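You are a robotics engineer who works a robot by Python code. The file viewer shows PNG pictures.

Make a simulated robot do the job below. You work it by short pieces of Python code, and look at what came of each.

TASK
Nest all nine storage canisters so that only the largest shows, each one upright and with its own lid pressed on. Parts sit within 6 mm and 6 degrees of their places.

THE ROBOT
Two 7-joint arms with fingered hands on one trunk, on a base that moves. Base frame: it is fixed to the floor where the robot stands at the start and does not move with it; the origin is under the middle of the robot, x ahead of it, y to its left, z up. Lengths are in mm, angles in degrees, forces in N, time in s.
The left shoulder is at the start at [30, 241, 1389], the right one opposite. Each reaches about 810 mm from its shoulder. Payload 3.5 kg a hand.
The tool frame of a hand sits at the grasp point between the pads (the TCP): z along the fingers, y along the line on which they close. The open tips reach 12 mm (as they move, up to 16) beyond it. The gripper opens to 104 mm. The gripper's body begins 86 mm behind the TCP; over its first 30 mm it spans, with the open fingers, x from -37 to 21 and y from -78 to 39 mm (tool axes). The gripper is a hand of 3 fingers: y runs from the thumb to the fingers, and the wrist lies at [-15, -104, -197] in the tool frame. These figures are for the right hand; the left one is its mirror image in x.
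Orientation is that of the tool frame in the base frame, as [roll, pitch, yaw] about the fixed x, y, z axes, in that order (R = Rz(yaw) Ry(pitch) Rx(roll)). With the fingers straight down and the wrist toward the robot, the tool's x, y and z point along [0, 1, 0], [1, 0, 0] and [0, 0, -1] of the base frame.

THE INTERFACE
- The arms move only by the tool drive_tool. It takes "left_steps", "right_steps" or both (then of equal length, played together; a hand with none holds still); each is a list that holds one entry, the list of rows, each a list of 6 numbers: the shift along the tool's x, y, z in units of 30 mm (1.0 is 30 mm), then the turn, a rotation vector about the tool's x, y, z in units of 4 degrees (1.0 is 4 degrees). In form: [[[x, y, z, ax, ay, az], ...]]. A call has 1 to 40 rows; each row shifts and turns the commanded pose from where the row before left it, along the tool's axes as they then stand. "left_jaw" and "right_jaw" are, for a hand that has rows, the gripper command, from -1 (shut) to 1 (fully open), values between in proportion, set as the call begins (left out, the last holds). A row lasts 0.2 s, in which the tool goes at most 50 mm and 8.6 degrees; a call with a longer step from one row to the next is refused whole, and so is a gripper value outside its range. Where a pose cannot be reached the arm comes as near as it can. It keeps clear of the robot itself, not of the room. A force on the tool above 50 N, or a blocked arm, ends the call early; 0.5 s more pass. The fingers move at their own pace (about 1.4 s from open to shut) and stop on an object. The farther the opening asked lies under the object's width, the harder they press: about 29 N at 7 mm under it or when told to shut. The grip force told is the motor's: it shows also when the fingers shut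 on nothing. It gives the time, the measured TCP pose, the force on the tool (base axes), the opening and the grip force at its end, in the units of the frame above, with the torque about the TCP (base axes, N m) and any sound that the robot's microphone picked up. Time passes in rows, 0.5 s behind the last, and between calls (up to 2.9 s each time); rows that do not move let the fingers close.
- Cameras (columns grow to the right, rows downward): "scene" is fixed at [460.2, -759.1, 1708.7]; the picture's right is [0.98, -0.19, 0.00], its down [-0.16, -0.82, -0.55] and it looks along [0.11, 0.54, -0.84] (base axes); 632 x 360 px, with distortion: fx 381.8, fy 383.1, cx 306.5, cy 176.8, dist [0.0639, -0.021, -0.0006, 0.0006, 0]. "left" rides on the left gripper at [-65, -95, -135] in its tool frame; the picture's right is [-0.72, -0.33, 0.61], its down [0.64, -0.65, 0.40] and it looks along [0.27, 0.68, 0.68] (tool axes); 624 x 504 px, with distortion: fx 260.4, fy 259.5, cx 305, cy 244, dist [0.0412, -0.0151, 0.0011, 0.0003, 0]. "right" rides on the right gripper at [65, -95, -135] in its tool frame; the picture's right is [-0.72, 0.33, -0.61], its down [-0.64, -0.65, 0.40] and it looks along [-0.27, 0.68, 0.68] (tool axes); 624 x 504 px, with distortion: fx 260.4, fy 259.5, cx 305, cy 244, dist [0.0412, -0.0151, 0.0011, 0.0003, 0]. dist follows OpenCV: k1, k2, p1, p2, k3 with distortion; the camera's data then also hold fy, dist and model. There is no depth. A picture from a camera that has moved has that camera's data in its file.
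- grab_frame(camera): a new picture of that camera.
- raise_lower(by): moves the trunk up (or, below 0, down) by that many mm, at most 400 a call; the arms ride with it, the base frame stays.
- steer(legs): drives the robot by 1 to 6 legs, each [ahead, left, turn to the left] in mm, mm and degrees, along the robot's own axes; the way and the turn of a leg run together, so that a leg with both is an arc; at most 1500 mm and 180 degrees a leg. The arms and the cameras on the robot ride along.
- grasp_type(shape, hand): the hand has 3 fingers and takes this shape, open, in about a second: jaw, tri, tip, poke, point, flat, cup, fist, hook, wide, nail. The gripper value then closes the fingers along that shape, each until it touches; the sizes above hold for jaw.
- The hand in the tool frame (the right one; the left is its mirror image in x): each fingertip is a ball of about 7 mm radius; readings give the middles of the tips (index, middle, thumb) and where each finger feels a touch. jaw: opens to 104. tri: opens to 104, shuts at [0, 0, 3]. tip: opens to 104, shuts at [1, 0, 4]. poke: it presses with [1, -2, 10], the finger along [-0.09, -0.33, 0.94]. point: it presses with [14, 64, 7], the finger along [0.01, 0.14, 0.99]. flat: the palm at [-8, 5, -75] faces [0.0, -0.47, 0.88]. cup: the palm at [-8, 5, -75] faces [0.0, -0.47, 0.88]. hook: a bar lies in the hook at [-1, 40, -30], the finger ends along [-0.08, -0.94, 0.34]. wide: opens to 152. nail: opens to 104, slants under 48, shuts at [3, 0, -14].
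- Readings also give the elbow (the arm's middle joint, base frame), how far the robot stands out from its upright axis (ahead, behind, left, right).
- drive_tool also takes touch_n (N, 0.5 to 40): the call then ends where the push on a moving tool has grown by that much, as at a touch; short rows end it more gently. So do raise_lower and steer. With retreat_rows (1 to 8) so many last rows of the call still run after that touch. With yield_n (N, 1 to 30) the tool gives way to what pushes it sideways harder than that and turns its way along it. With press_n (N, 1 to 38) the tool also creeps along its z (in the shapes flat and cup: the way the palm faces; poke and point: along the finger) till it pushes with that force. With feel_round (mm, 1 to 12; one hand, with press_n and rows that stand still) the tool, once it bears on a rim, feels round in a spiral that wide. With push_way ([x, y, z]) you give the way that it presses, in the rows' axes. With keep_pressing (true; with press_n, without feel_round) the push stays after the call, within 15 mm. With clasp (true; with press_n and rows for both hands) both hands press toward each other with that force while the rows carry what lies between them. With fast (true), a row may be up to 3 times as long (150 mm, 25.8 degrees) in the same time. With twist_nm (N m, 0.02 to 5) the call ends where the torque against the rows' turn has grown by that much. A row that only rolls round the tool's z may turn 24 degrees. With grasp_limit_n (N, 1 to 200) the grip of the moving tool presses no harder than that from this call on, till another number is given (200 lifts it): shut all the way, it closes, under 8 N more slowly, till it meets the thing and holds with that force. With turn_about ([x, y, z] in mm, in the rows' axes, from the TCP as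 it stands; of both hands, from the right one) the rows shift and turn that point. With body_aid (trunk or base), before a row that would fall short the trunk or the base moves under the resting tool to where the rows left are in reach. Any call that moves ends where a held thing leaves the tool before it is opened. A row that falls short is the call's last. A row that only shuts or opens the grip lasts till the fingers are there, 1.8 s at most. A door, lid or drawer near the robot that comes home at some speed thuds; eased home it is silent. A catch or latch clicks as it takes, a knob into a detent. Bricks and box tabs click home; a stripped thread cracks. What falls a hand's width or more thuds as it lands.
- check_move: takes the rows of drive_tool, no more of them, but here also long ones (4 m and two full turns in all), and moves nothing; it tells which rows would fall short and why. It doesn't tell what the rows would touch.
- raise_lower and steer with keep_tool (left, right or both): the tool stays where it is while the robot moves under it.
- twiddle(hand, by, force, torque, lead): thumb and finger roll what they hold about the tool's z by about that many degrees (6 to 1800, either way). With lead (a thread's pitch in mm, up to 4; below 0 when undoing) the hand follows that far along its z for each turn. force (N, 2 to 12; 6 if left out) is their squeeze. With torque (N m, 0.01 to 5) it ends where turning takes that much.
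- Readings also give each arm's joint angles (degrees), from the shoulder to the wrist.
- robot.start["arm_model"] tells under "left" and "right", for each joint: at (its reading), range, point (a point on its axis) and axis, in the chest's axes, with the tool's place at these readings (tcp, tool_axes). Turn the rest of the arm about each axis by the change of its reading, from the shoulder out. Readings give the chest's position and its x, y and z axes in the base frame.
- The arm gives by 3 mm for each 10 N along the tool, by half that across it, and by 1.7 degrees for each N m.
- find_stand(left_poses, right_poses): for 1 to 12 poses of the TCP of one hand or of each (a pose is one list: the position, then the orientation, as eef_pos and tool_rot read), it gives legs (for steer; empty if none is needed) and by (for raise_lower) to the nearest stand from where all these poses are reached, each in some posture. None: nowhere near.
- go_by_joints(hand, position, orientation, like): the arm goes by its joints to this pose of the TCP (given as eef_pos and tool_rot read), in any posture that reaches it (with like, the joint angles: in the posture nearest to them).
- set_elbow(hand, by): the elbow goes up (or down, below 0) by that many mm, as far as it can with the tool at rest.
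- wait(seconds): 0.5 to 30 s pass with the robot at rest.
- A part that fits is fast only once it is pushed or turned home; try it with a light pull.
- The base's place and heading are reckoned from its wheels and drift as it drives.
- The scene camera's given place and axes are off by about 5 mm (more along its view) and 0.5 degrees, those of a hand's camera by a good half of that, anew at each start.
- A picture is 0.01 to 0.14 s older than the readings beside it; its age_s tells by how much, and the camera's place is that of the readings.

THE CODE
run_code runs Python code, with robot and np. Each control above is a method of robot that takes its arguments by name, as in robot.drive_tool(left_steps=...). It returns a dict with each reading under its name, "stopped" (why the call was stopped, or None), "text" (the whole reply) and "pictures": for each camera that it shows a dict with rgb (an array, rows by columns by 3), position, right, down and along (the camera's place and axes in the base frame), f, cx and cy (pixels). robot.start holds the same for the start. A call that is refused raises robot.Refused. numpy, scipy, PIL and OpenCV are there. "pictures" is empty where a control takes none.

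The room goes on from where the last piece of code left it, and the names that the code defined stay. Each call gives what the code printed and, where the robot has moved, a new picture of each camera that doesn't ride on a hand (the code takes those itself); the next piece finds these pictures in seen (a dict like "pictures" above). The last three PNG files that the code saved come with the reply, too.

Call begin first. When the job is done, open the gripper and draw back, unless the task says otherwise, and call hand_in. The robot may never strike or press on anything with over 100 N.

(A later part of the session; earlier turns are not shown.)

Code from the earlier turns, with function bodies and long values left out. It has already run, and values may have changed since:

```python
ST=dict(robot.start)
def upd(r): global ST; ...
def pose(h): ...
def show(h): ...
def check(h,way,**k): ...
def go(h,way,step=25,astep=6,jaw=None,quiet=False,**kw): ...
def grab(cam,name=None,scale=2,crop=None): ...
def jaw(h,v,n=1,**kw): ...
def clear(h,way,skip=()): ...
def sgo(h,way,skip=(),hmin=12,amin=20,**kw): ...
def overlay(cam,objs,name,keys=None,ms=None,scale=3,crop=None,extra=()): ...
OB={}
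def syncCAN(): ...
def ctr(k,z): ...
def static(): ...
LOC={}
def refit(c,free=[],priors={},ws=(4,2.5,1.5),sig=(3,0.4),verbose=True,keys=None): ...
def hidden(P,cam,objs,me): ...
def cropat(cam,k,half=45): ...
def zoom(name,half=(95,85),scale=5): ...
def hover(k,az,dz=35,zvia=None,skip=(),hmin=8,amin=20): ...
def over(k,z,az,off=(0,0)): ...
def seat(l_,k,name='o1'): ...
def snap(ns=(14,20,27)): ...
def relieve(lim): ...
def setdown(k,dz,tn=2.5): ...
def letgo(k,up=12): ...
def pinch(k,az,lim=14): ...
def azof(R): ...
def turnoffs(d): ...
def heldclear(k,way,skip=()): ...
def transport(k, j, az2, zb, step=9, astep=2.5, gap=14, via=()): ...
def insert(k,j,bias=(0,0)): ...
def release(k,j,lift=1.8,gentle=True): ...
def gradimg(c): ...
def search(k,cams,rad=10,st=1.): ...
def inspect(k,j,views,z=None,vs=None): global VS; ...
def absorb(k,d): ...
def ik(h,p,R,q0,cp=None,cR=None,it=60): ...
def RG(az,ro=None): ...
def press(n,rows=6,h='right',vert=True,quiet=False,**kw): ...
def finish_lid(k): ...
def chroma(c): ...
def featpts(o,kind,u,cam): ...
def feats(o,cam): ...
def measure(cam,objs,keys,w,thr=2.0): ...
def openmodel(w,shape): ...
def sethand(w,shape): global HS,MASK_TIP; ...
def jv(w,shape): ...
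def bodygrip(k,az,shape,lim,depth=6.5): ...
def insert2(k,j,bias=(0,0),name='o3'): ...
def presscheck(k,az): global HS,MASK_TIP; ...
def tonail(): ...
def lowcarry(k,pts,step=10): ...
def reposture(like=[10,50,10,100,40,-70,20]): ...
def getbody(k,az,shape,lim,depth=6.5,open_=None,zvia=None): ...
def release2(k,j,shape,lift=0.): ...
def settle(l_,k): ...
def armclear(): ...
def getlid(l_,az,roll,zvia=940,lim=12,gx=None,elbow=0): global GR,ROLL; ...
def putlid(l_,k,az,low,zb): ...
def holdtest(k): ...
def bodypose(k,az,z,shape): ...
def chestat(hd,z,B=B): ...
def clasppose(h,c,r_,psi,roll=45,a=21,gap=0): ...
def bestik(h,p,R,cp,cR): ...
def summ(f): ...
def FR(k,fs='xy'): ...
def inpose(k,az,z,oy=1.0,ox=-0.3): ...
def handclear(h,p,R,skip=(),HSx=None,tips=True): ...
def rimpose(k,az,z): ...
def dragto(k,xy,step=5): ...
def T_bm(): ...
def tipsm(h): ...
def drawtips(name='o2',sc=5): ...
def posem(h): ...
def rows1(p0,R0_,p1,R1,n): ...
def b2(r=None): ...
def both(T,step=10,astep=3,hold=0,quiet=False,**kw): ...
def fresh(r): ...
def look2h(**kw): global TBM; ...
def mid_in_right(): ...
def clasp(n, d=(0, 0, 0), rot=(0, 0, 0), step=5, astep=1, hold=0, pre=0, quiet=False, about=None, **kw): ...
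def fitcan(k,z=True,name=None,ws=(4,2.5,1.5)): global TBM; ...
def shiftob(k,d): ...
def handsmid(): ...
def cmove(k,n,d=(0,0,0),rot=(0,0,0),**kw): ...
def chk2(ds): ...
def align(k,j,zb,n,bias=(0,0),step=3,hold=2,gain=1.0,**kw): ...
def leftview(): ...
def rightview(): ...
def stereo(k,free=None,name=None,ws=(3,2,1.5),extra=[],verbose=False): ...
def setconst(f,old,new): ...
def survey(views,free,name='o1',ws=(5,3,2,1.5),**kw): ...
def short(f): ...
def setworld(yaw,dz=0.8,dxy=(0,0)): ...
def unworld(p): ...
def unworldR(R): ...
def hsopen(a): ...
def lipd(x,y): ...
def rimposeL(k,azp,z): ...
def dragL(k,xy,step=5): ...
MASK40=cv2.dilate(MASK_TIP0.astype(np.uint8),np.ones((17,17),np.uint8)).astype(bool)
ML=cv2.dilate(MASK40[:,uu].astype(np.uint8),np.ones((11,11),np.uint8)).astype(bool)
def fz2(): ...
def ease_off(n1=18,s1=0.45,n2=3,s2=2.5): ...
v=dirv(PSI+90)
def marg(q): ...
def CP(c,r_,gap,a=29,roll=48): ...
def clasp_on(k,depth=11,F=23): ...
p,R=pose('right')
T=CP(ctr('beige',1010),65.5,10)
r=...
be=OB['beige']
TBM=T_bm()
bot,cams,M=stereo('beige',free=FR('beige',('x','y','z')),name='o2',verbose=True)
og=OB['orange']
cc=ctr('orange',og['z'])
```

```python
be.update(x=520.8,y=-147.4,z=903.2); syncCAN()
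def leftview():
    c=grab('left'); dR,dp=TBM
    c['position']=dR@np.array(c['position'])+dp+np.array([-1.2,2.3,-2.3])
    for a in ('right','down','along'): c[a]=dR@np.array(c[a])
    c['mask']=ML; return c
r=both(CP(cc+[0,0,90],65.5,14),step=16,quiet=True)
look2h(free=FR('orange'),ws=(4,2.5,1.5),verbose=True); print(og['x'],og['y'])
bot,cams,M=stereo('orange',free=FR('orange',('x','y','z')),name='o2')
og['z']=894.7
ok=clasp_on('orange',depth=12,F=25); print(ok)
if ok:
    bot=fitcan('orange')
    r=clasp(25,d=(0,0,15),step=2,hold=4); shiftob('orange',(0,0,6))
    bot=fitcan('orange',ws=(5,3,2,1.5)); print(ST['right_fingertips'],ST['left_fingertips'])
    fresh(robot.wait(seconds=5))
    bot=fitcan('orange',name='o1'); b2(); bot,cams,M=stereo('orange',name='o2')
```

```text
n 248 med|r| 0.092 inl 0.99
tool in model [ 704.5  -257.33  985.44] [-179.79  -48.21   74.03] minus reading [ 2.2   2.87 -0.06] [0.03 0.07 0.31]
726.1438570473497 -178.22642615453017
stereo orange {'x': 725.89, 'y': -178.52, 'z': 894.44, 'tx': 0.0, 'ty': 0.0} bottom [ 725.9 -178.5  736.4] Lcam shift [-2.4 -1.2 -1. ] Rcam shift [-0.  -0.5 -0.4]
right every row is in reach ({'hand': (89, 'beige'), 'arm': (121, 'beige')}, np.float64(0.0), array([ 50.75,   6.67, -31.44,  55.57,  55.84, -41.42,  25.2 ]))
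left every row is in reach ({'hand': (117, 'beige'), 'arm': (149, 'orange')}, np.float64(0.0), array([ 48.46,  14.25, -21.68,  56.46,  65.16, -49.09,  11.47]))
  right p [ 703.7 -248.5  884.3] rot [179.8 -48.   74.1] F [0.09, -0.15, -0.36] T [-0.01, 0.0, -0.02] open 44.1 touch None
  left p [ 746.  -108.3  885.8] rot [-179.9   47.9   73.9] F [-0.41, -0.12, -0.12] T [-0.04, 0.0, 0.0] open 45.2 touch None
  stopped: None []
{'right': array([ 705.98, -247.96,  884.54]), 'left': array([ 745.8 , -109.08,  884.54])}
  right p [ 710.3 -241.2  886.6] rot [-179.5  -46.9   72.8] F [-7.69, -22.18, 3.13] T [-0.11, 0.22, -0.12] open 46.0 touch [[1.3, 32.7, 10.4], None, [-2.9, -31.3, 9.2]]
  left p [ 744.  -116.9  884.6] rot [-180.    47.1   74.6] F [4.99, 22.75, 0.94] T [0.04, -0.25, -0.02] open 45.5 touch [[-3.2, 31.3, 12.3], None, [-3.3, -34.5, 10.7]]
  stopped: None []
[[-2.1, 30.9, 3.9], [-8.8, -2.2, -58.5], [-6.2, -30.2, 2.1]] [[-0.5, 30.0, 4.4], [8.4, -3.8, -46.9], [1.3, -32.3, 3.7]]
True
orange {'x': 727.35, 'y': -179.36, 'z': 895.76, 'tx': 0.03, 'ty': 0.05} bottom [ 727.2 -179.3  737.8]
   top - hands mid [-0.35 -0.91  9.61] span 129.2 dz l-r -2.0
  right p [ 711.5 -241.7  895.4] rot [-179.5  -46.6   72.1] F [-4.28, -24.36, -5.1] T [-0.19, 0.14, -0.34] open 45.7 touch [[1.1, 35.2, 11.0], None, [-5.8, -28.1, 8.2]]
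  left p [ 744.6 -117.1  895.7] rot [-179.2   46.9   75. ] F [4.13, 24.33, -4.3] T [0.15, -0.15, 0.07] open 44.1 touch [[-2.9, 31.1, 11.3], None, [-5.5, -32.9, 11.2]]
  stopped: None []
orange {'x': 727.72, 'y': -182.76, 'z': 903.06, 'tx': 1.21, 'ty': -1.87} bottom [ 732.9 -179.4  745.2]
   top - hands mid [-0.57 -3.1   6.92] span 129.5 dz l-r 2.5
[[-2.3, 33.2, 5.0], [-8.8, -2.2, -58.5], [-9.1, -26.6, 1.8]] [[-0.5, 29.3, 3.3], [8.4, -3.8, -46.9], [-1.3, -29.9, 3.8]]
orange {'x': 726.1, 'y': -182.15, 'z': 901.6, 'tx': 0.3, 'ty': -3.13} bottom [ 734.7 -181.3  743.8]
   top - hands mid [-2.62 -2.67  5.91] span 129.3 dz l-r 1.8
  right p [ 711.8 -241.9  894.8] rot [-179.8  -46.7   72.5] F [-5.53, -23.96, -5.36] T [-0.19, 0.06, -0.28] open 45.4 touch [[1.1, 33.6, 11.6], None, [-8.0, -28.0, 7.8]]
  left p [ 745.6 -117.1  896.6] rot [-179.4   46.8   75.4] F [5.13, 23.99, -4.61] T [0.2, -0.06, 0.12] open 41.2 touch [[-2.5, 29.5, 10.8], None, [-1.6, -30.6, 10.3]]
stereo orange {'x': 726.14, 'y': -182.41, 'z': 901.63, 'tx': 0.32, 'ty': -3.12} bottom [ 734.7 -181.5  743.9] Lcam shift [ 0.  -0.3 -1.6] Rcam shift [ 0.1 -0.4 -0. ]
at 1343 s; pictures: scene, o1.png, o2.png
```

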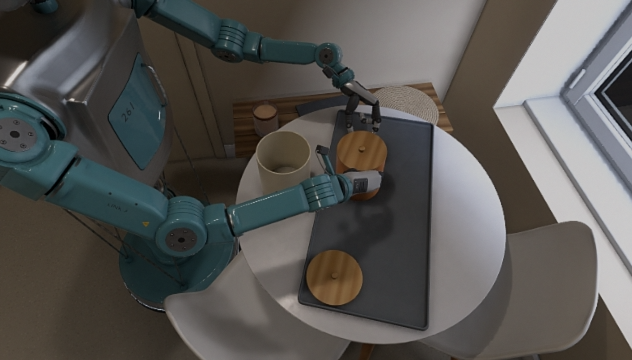

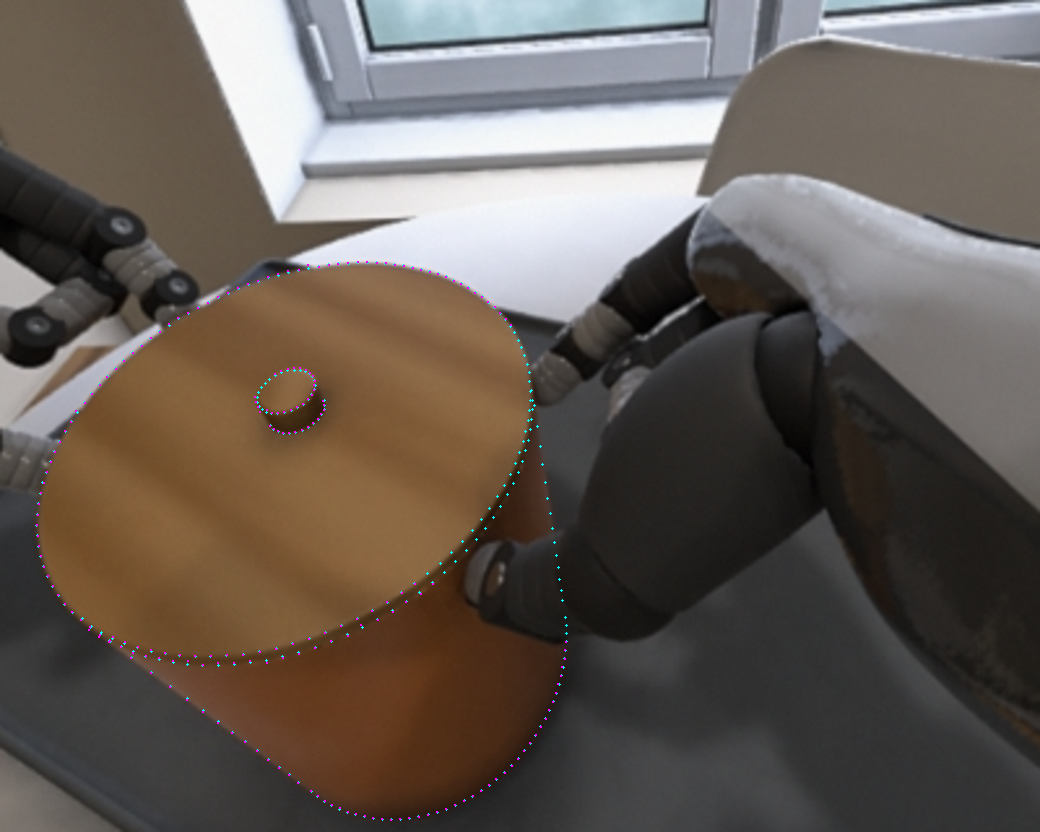

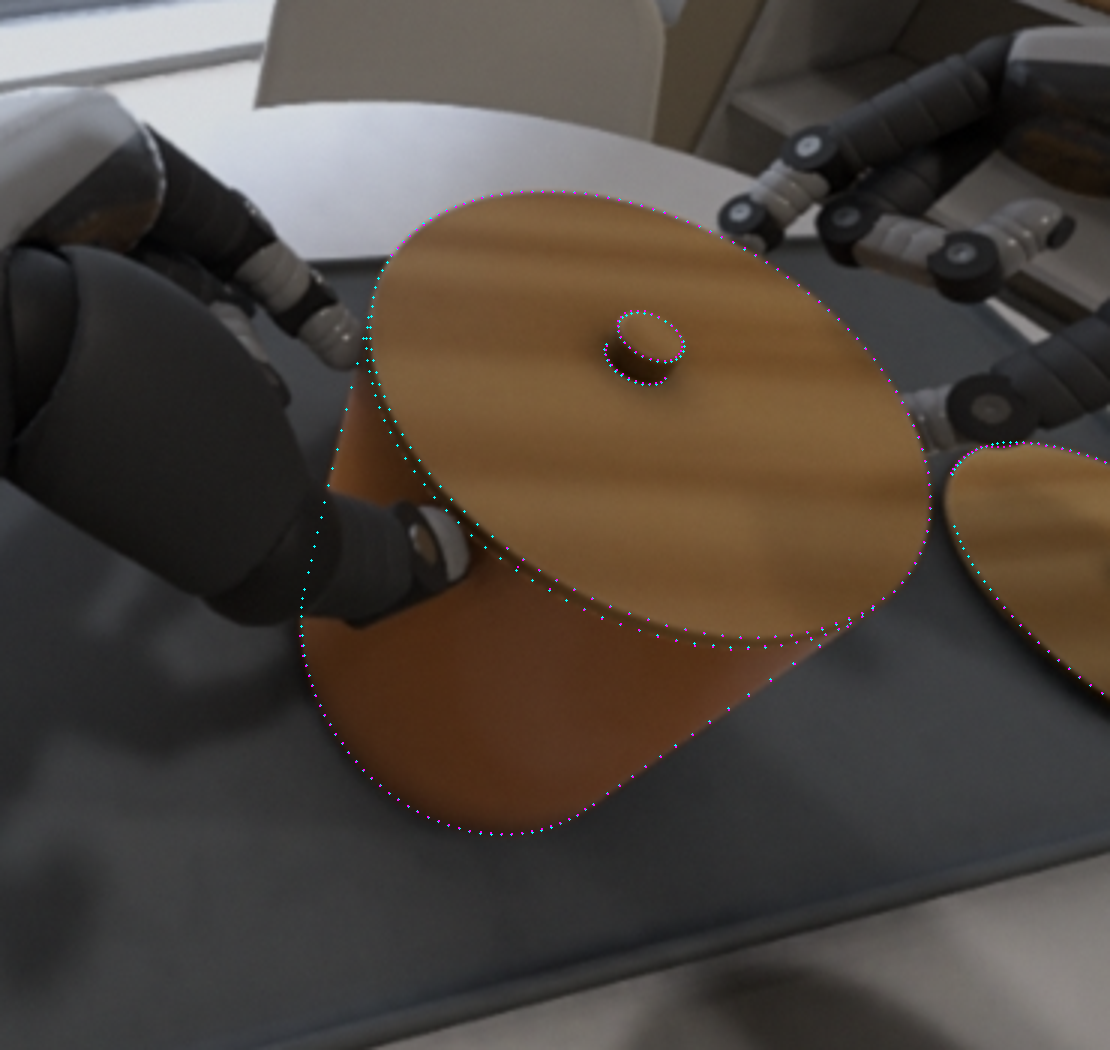

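```python
for i in range(3):
    fresh(robot.wait(seconds=5))
    bot=fitcan('orange'); b2(); print(ST['right_fingertips'],ST['left_fingertips'],ST['right_gripper_force'],ST['left_gripper_force'])
```

```text
orange {'x': 725.46, 'y': -180.9, 'z': 901.65, 'tx': 0.21, 'ty': -2.88} bottom [ 733.4 -180.3  743.9]
   top - hands mid [-3.07 -2.76  5.6 ] span 129.4 dz l-r 1.6
  right p [ 711.6 -240.6  895.3] rot [-179.5  -46.5   72.5] F [-5.04, -23.66, -5.55] T [-0.2, 0.16, -0.2] open 45.5 touch [[1.0, 34.6, 10.8], None, [-6.9, -28.4, 7.8]]
  left p [ 745.4 -115.7  896.8] rot [-179.7   46.8   74.8] F [4.74, 24.0, -3.95] T [0.09, -0.14, -0.03] open 42.6 touch [[-2.9, 30.4, 9.9], None, [-2.0, -31.5, 9.7]]
[[-2.1, 32.3, 3.8], [-8.8, -2.2, -58.5], [-9.9, -28.4, 1.6]] [[-0.2, 28.7, 3.9], [8.4, -3.8, -46.9], [1.3, -31.9, 3.0]] 6.9 0.0
orange {'x': 725.6, 'y': -181.15, 'z': 901.76, 'tx': 0.12, 'ty': -3.0} bottom [ 733.9 -180.8  744. ]
   top - hands mid [-2.76 -2.94  5.32] span 129.4 dz l-r 1.7
  right p [ 711.9 -240.7  895.6] rot [-179.6  -46.5   72.6] F [-4.13, -23.8, -5.56] T [-0.21, 0.16, -0.18] open 45.5 touch [[1.1, 34.3, 11.1], None, [-7.2, -29.4, 7.8]]
  left p [ 744.8 -115.7  897.3] rot [-179.7   46.7   74.6] F [4.52, 24.37, -3.29] T [0.14, -0.1, -0.1] open 41.7 touch [[-2.4, 31.5, 11.8], None, [-3.4, -31.3, 9.7]]
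[[-2.4, 33.0, 4.2], [-8.8, -2.2, -58.5], [-9.9, -28.4, 1.6]] [[-0.2, 28.7, 3.9], [8.4, -3.8, -46.9], [1.3, -30.6, 4.2]] 7.2 0.1
orange {'x': 725.57, 'y': -181.05, 'z': 901.8, 'tx': 0.16, 'ty': -3.06} bottom [ 734.  -180.6  744. ]
   top - hands mid [-2.93 -2.88  5.4 ] span 129.3 dz l-r 1.7
  right p [ 711.9 -240.7  895.6] rot [-179.7  -46.5   72.6] F [-4.26, -23.71, -5.52] T [-0.21, 0.11, -0.2] open 45.5 touch [[0.8, 34.2, 11.0], None, [-7.1, -29.1, 8.1]]
  left p [ 745.1 -115.7  897.2] rot [-179.7   46.7   74.7] F [4.28, 23.73, -3.64] T [0.12, -0.11, -0.07] open 43.6 touch [[-2.6, 30.6, 11.1], None, [-2.7, -30.8, 9.8]]
[[-1.7, 32.3, 4.0], [-8.8, -2.2, -58.5], [-9.9, -28.4, 1.6]] [[-0.2, 28.7, 3.9], [8.4, -3.8, -46.9], [0.8, -31.2, 2.9]] 6.8 0.1
at 1360 s; pictures: scene
```

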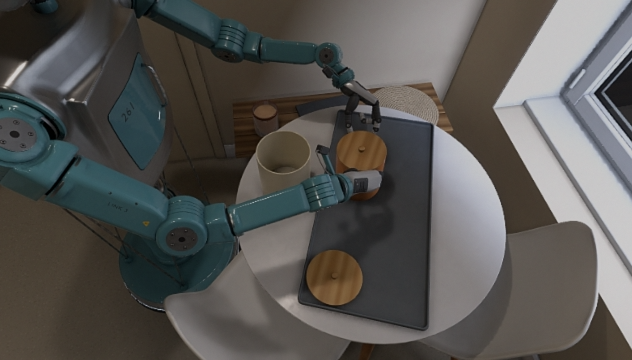

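```python
o=OB['orange']
r=cmove('orange',24,d=(0,0,-2),rot=(-o['tx'],-o['ty'],0),step=2,astep=0.5,hold=2,quiet=True); print('Fz',fz2())
bot=fitcan('orange')
for i in range(8):
    r=cmove('orange',22 if i<2 else 18,d=(0,0,-2.5),step=0.85,hold=3,quiet=True); print('Fz',round(fz2(),2),handsmid().round(1))
    if fz2()>-1.5: break
o['z']=894.7; bot=fitcan('orange')
r=ease_off(n1=16,s1=0.9,n2=0)
T={h:(posem(h)[0]+s_*15*v,posem(h)[1]) for h,s_ in (('right',-1),('left',1))}
r=both(T,step=3,quiet=True)
o.pop('held',None); o.update(z=894.7,tx=0.,ty=0.); syncCAN()
r=both(CP(ctr('orange',894.7+70),65.5,30),step=10,quiet=True)
for h in ('right','left'):
    fresh(robot.grasp_type(shape='tip',hand=h)); jaw(h,jv(44,'tip'),grasp_limit_n=200)
print(ST['right_fingertips'],ST['left_fingertips'],ST['right_opening'],ST['left_opening'])
look2h(free=FR('orange'),ws=(5,3,2,1.5),verbose=True); print(o['x'],o['y'])
bot,cams,M=stereo('orange',free=FR('orange',('x','y','z')),name='o2'); o['z']=894.7
```

```text
Fz -8.89
orange {'x': 726.17, 'y': -182.05, 'z': 899.5, 'tx': 0.27, 'ty': -0.39} bottom [ 727.3 -181.3  741.5]
   top - hands mid [-2.07 -1.19  6.19] span 124.8 dz l-r -0.7
Fz -8.99 [ 727.3 -180.4  891.2]
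Fz -8.36 [ 727.3 -180.9  888.7]
Fz -3.01 [ 726.9 -180.9  888.2]
Fz 2.39 [ 726.6 -180.9  888.2]
orange {'x': 724.27, 'y': -181.37, 'z': 896.08, 'tx': -0.03, 'ty': -0.19} bottom [ 724.8 -181.5  738.1]
   top - hands mid [-2.43 -1.91  6.38] span 128.1 dz l-r -0.5
  right p [ 706.4 -244.9  890. ] rot [-176.1  -46.9   70.9] F [0.1, -0.6, 0.3] T [-0.04, 0.01, 0.0] open 42.5 touch [[2.7, 26.0, 9.1], None, [3.2, -25.1, 6.7]]
  left p [ 744.2 -111.5  888.5] rot [-176.    48.6   76.8] F [0.7, 0.0, 0.4] T [-0.03, 0.02, -0.02] open 44.0 touch None
  stopped: None []
[[0.4, 29.0, 4.4], [-9.1, -4.3, -47.2], [-0.4, -29.9, 3.4]] [[0.1, 29.2, 4.6], [8.4, -3.8, -46.9], [0.1, -30.1, 3.2]] 43.5 44.5
n 261 med|r| 0.113 inl 1.0
tool in model [ 696.18 -275.62  964.04] [-179.56  -48.12   73.77] minus reading [-0.62  2.38  0.04] [0.03 0.02 0.4 ]
724.4626410682232 -179.80232771829523
stereo orange {'x': 723.61, 'y': -179.69, 'z': 895.01, 'tx': 0.0, 'ty': 0.0} bottom [ 723.6 -179.7  737. ] Lcam shift [ 0.7 -0.3  0.4] Rcam shift [-0.4 -0.4  0.1]
at 1382 s; pictures: scene, o2.png
```

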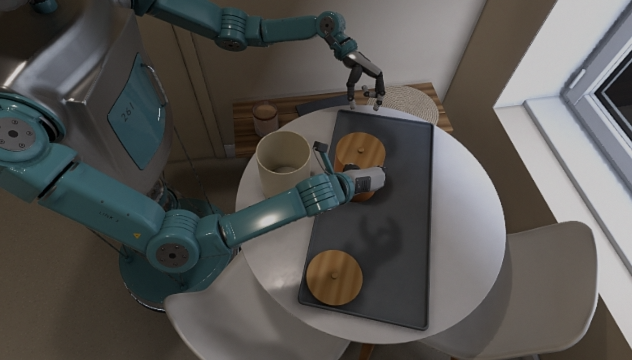

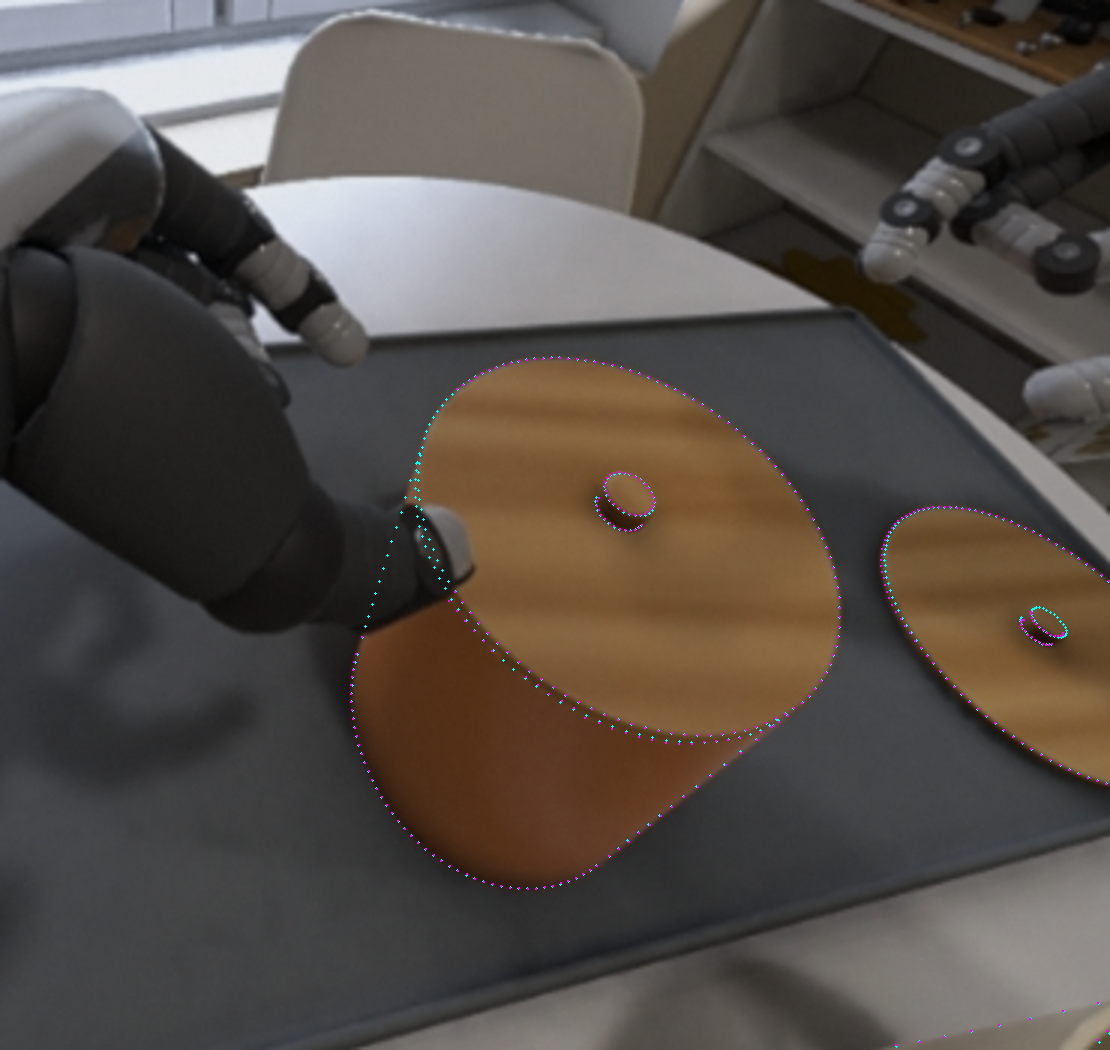

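```python
o.update(x=724.0,y=-179.7)
ok=clasp_on('orange',depth=12,F=24); print(ok,ST['right_gripper_force'],ST['left_gripper_force'])
if ok:
    bot=fitcan('orange')
    r=clasp(24,d=(0,0,15),step=2,hold=4); shiftob('orange',(0,0,6))
    for i in range(3):
        bot=fitcan('orange',ws=(5,3,2,1.5),name='o1'); print(ST['right_fingertips'],ST['left_fingertips'],ST['right_gripper_force'],ST['left_gripper_force'])
        if i<2: fresh(robot.wait(seconds=4))
    b2()
```

```text
right every row is in reach ({'hand': (89, 'beige'), 'arm': (122, 'beige')}, np.float64(0.0), array([ 49.96,   6.25, -29.73,  56.13,  54.79, -42.23,  24.56]))
left every row is in reach ({'hand': (115, 'beige'), 'arm': (149, 'orange')}, np.float64(0.0), array([ 47.92,  13.72, -20.64,  56.96,  64.08, -49.52,  11.48]))
  right p [ 704.9 -247.2  882.4] rot [179.9 -47.9  74.3] F [-0.07, -0.52, -0.1] T [-0.04, 0.03, -0.03] open 43.5 touch None
  left p [ 743.7 -110.9  884.6] rot [-179.5   47.8   74.4] F [0.0, -0.34, 0.41] T [0.01, 0.0, 0.05] open 44.9 touch None
  stopped: None []
{'right': array([ 704.09, -249.14,  884.54]), 'left': array([ 743.91, -110.26,  884.54])}
  right p [ 708.8 -240.   885.2] rot [-179.9  -47.4   73.5] F [-7.29, -20.72, 3.2] T [-0.13, 0.12, -0.07] open 45.6 touch [[1.5, 31.5, 11.5], None, [-2.7, -32.5, 8.9]]
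  left p [ 743.7 -119.   884.7] rot [-179.6   46.9   75.2] F [5.53, 21.44, 2.62] T [0.23, 0.12, 0.06] open 44.7 touch [[-1.1, 31.7, 10.5], None, [2.4, -32.0, 9.9]]
  stopped: None []
[[-2.3, 30.6, 4.1], [-8.8, -2.0, -58.8], [-6.5, -30.6, 1.8]] [[1.0, 29.7, 4.8], [6.9, -2.8, -57.8], [6.4, -31.1, 2.7]]
True 6.6 3.9
orange {'x': 723.96, 'y': -180.71, 'z': 894.64, 'tx': 0.13, 'ty': -0.1} bottom [ 724.2 -180.4  736.6]
   top - hands mid [-3.09  1.18  9.27] span 126.0 dz l-r 0.1
  right p [ 711.6 -241.1  894.4] rot [-179.8  -47.2   72.8] F [-6.67, -22.73, -4.51] T [-0.21, 0.03, -0.27] open 45.0 touch [[0.9, 33.4, 11.8], None, [-5.9, -30.0, 7.9]]
  left p [ 743.5 -122.6  896.3] rot [-179.5   46.5   75.6] F [6.59, 22.52, -4.23] T [0.21, -0.05, 0.26] open 45.6 touch [[-1.4, 32.8, 10.8], None, [4.8, -29.7, 8.6]]
  stopped: None []
orange {'x': 724.5, 'y': -180.1, 'z': 901.99, 'tx': -0.92, 'ty': -2.92} bottom [ 732.6 -182.6  744.2]
   top - hands mid [-2.83  1.32  5.23] span 122.8 dz l-r 1.8
[[-1.7, 30.7, 4.3], [-9.7, -3.0, -58.5], [-8.7, -30.2, 2.1]] [[2.1, 31.8, 3.7], [8.4, -2.8, -58.3], [8.8, -29.9, 1.8]] 5.7 8.3
orange {'x': 724.51, 'y': -180.27, 'z': 901.65, 'tx': -1.16, 'ty': -3.08} bottom [ 733.  -183.5  743.9]
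   top - hands mid [-2.98  1.49  4.92] span 122.5 dz l-r 1.7
[[-1.7, 30.7, 4.3], [-9.7, -3.0, -58.5], [-8.7, -30.2, 2.1]] [[2.1, 31.8, 3.7], [8.2, -2.9, -55.6], [8.8, -29.4, 2.8]] 5.9 5.3
orange {'x': 724.12, 'y': -180.05, 'z': 901.65, 'tx': -1.19, 'ty': -3.27} bottom [ 733.1 -183.3  743.9]
   top - hands mid [-3.22  1.49  4.94] span 122.5 dz l-r 1.5
[[-1.7, 30.7, 4.3], [-9.7, -3.0, -58.5], [-8.7, -30.2, 2.1]] [[2.1, 31.8, 3.7], [9.0, -1.8, -59.0], [8.8, -29.4, 2.8]] 5.9 5.7
  right p [ 711.4 -240.7  895.9] rot [-179.8  -47.    72.8] F [-6.24, -22.95, -4.81] T [-0.2, 0.04, -0.27] open 45.2 touch [[1.2, 33.0, 11.2], None, [-5.6, -30.7, 7.5]]
  left p [ 743.3 -122.4  897.5] rot [-179.5   46.7   75.6] F [6.67, 22.72, -4.27] T [0.21, -0.05, 0.26] open 45.4 touch [[-1.6, 33.0, 11.3], None, [5.6, -30.0, 8.6]]
at 1406 s; pictures: scene, o1.png
```

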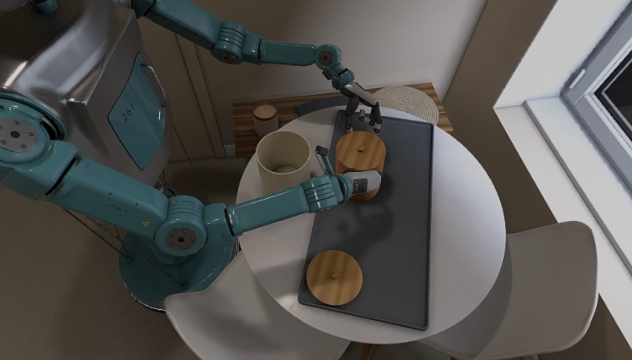

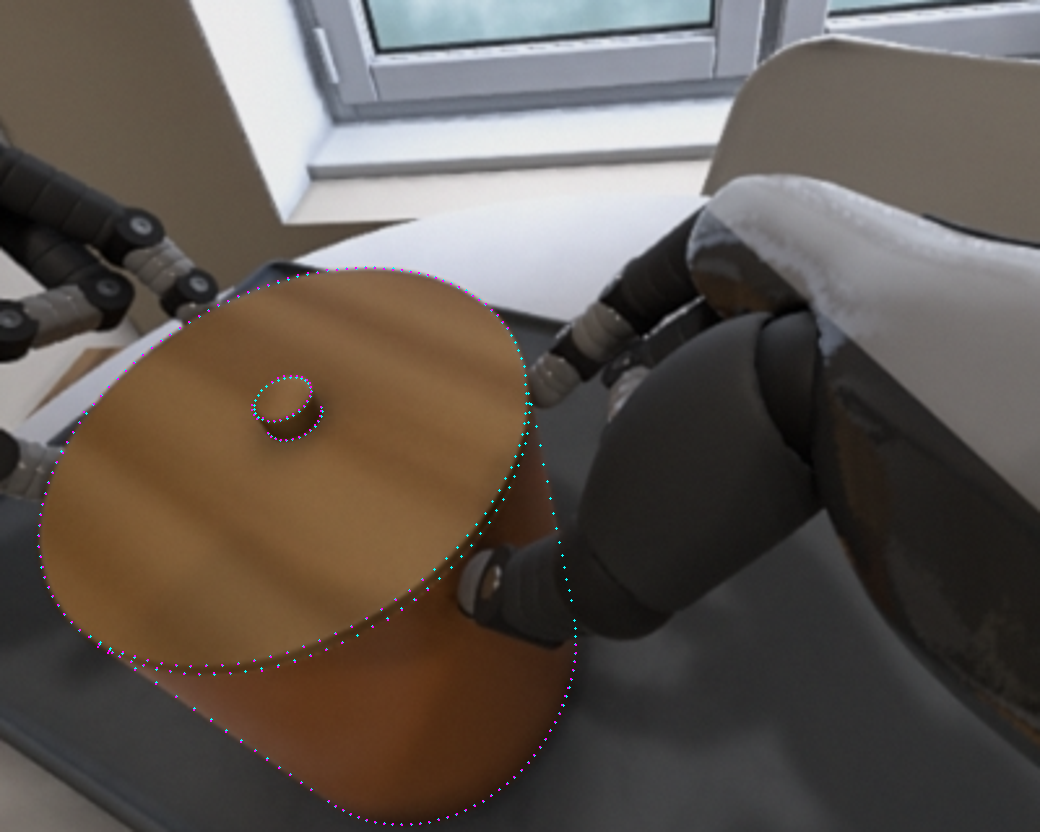

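```python
g=OB['beige']
r=cmove('orange',24,d=(0,0,8),rot=(-o['tx'],-o['ty'],0),step=2,astep=0.5,hold=2,quiet=True)
bot=fitcan('orange')
dz=g['z']+18+o['h']-o['z']
chk2([(0,0,dz),(g['x']-o['x'],g['y']-o['y'],0)])
r=cmove('orange',24,d=(0,0,dz),rot=(-o['tx']*0.7,-o['ty']*0.7,0),step=8,hold=1)
bot=fitcan('orange')
if r['stopped'] is None and bot[2]>g['z']+12 and o['z']-handsmid()[2]>1.5:
    r=cmove('orange',24,d=(g['x']-o['x'],g['y']-o['y'],0),step=7,hold=2)
    bot=fitcan('orange',name='o1'); bot,cams,M=stereo('orange',name='o2'); print('bottom - beige',(bot-ctr('beige',g['z'])).round(1))
```

```text
orange {'x': 724.2, 'y': -181.09, 'z': 909.46, 'tx': 0.39, 'ty': -0.81} bottom [ 726.4 -180.   751.5]
   top - hands mid [-3.98  0.58  4.88] span 123.5 dz l-r 3.6
right every row is in reach ({'hand': (8, 'orange'), 'arm': (115, 'chair')}, np.float64(0.0), array([ 39.4 ,  21.96, -24.91, 130.51,  42.19, -87.27,  73.37]))
left every row is in reach ({'hand': (12, 'orange'), 'arm': (168, 'orange')}, np.float64(0.0), array([ 38.28,  27.2 , -18.2 , 130.28,  50.62, -87.46,  68.62]))
  right p [ 712.6 -240.3 1075.2] rot [-174.2  -46.6   68.6] F [-7.0, -23.7, -4.6] T [-0.18, -0.04, -0.16] open 46.0 touch [[1.5, 33.5, 9.8], None, [-8.6, -29.4, 7.5]]
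  left p [ 746.1 -123.5 1075.9] rot [-173.7   46.7   79.7] F [6.4, 23.5, -4.5] T [0.25, -0.07, 0.19] open 45.3 touch [[-1.0, 32.5, 10.5], None, [6.1, -30.5, 7.2]]
  stopped: None []
orange {'x': 724.13, 'y': -180.42, 'z': 1078.47, 'tx': -0.23, 'ty': -0.57} bottom [ 725.7 -181.1  920.5]
   top - hands mid [-4.7   0.91  4.7 ] span 121.5 dz l-r 0.4
  right p [ 510.  -205.5 1075.8] rot [-174.2  -46.5   68.4] F [-6.6, -22.35, -4.09] T [-0.21, -0.03, -0.22] open 46.0 touch [[1.4, 33.1, 10.1], None, [-8.3, -29.9, 7.1]]
  left p [ 543.1  -88.8 1076.6] rot [-173.9   46.9   79.4] F [5.81, 22.75, -4.7] T [0.2, -0.04, 0.2] open 45.5 touch [[-1.1, 32.7, 11.1], None, [6.0, -31.1, 8.0]]
  stopped: None []
orange {'x': 519.05, 'y': -147.78, 'z': 1080.32, 'tx': 0.06, 'ty': -0.74} bottom [ 521.1 -147.6  922.3]
   top - hands mid [-4.4   0.67  4.64] span 121.3 dz l-r 1.0
stereo orange {'x': 519.14, 'y': -148.08, 'z': 1080.37, 'tx': 0.15, 'ty': -0.69} bottom [ 521.1 -147.7  922.4] Lcam shift [ 0.3 -0.1  0.1] Rcam shift [ 0.2 -0.5 -0. ]
bottom - beige [ 0.3 -0.3 19.2]
at 1422 s; pictures: scene, o1.png, o2.png
```

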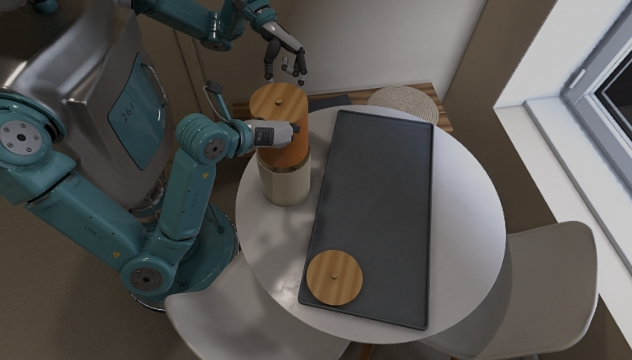

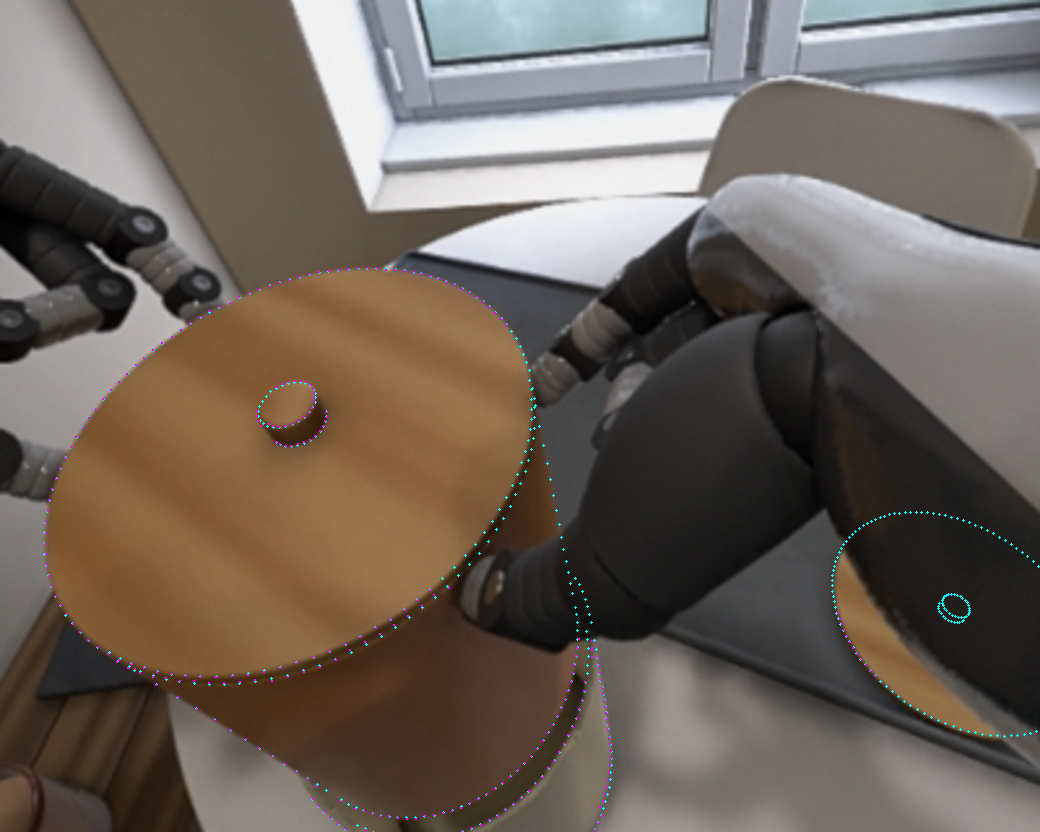

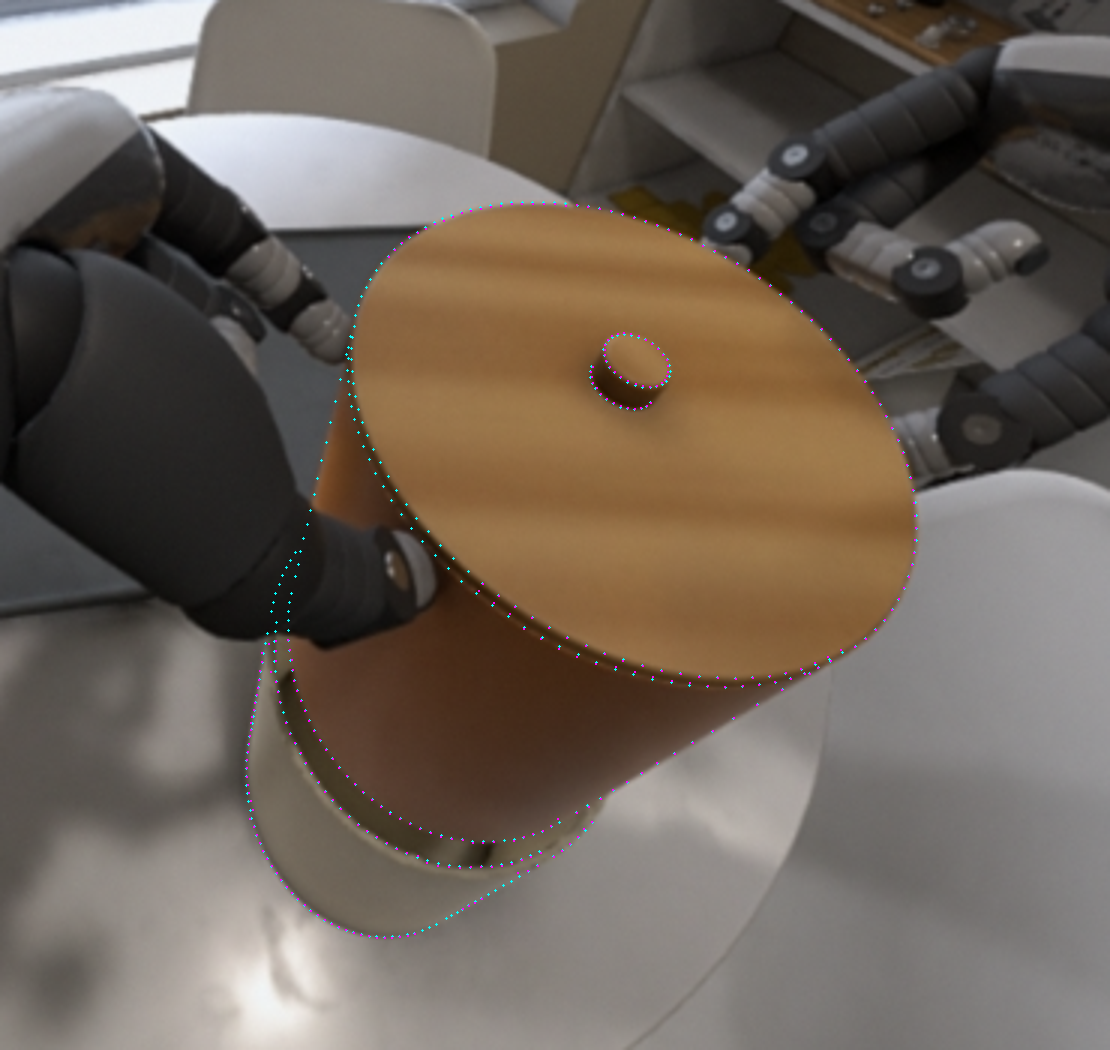

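```python
for zb in (10,5):
    r=align('orange','beige',zb,24,step=2,hold=2,quiet=True,gain=0.7)
    bot=fitcan('orange'); bot,cams,M=stereo('orange'); print('bottom - beige',(bot-ctr('beige',g['z'])).round(1),'Fz',round(fz2(),1))
overlay(cams[0],OB,'o1',keys=['orange','beige'],ms=M[0],scale=7,crop=(200,330,350,470))
overlay(cams[1],OB,'o2',keys=['orange','beige'],ms=M[1],scale=7,crop=(265,340,415,480))
```

```text
orange {'x': 520.66, 'y': -146.98, 'z': 1071.42, 'tx': -0.12, 'ty': -0.29} bottom [ 521.4 -147.3  913.4]
   top - hands mid [-4.42  0.77  4.57] span 121.1 dz l-r 0.5
stereo orange {'x': 520.74, 'y': -147.34, 'z': 1071.72, 'tx': 0.02, 'ty': -0.22} bottom [ 521.4 -147.3  913.7] Lcam shift [-0.4 -0.3  0. ] Rcam shift [ 0.1 -0.4  0.3]
bottom - beige [ 0.6  0.1 10.5] Fz -9.2
orange {'x': 520.8, 'y': -146.71, 'z': 1066.32, 'tx': 0.32, 'ty': -0.45} bottom [ 522.  -145.8  908.3]
   top - hands mid [-4.17  0.95  4.73] span 120.4 dz l-r 1.1
stereo orange {'x': 520.97, 'y': -146.99, 'z': 1066.35, 'tx': 0.45, 'ty': -0.36} bottom [ 522.  -145.8  908.4] Lcam shift [ 0.2 -2.   1.1] Rcam shift [ 0.3 -0.4  0. ]
bottom - beige [1.2 1.6 5.2] Fz -9.3
at 1425 s; pictures: scene, o1.png, o2.png
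```

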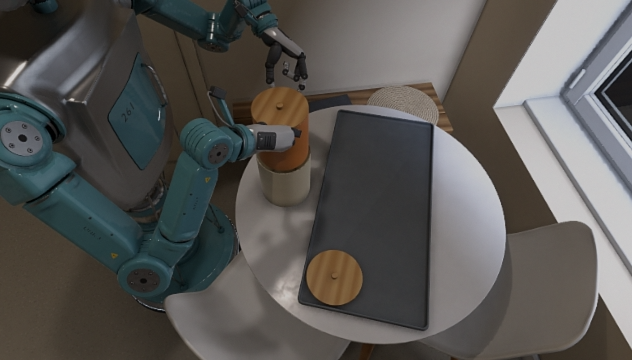

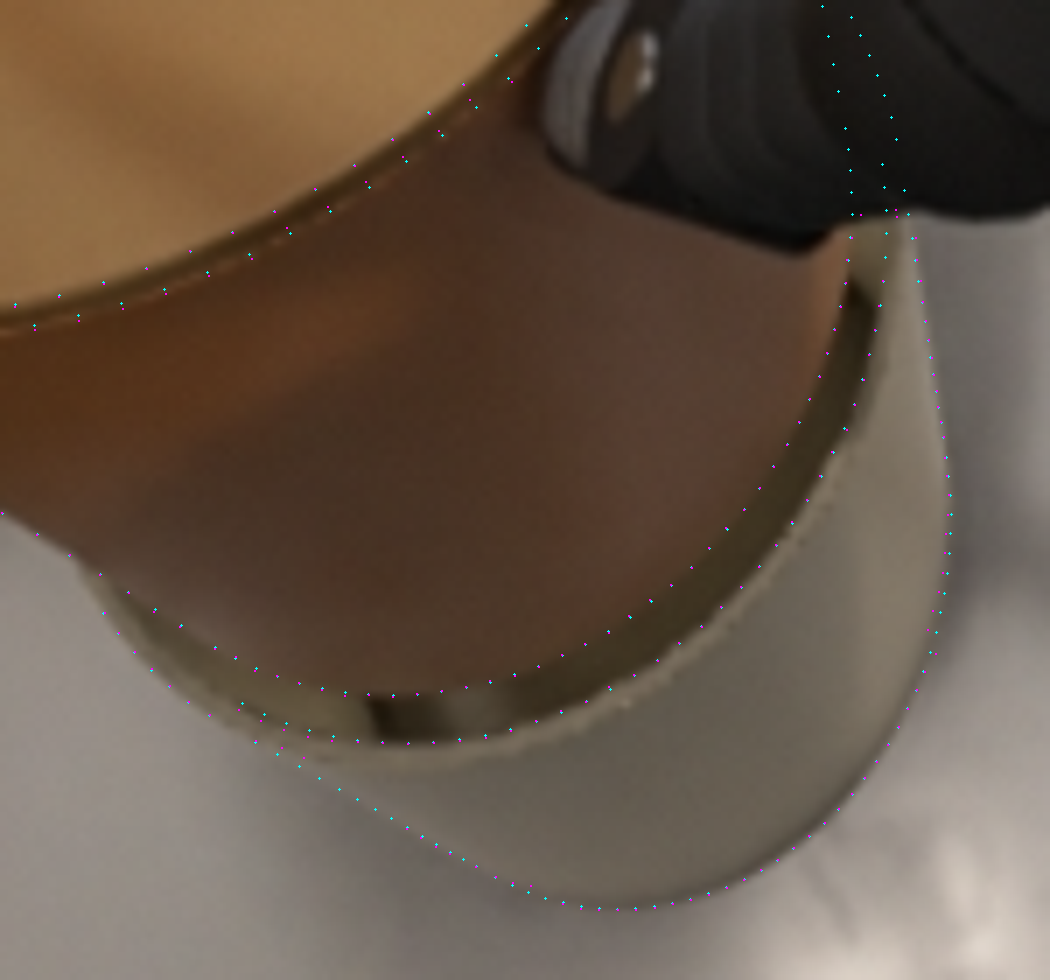

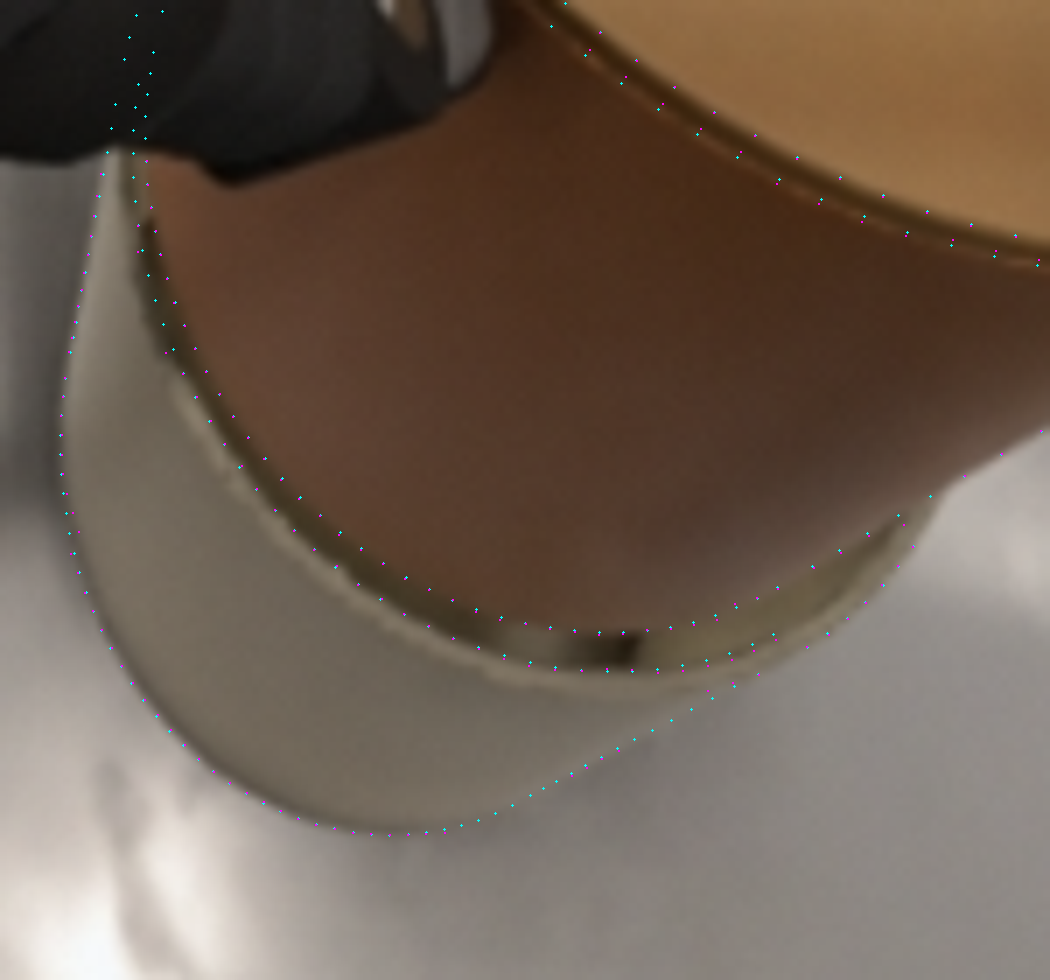

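```python
r=align('orange','beige',-5,24,step=1.5,hold=3,gain=0.6,quiet=True); print('Fz',fz2(),r['stopped'])
bot=fitcan('orange'); bot,cams,M=stereo('orange',name='o2'); print('bottom - beige',(bot-ctr('beige',g['z'])).round(1))
if fz2()<-7.5 and bot[2]<g['z']-2.5:
    r=align('orange','beige',-45,24,step=3,hold=3,gain=0.5,quiet=True); print('Fz',fz2(),r['stopped'])
    bot=fitcan('orange'); bot,cams,M=stereo('orange',name='o2'); print('bottom - beige',(bot-ctr('beige',g['z'])).round(1))
zoom('o1',half=(200,180),scale=2.6); print(ST['right_elbow'],armclear())
```

```text
Fz -9.120000000000001 None
orange {'x': 520.76, 'y': -146.88, 'z': 1056.13, 'tx': -0.13, 'ty': -0.27} bottom [ 521.5 -147.2  898.1]
   top - hands mid [-4.2  -0.05  4.18] span 122.5 dz l-r 1.2
stereo orange {'x': 520.87, 'y': -147.39, 'z': 1056.81, 'tx': -0.0, 'ty': -0.16} bottom [ 521.3 -147.4  898.8] Lcam shift [ 0.1 -1.2 -0.3] Rcam shift [ 0.2 -0.6  0.6]
bottom - beige [ 0.5  0.  -4.4]
Fz -9.26 None
orange {'x': 520.13, 'y': -148.05, 'z': 1015.28, 'tx': -0.34, 'ty': -0.23} bottom [ 520.8 -149.   857.3]
   top - hands mid [-4.16  0.34  4.17] span 121.9 dz l-r 0.7
stereo orange {'x': 520.15, 'y': -148.28, 'z': 1015.65, 'tx': -0.22, 'ty': -0.19} bottom [ 520.7 -148.9  857.7] Lcam shift [-0.7 -1.5 -0.8] Rcam shift [ 0.1 -0.3  0.4]
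bottom - beige [ -0.1  -1.5 -45.5]
[179.6, -431.2, 967.4] (np.float64(91.04829650174136), 'chair')
at 1432 s; pictures: scene, o2.png, o1.png
```

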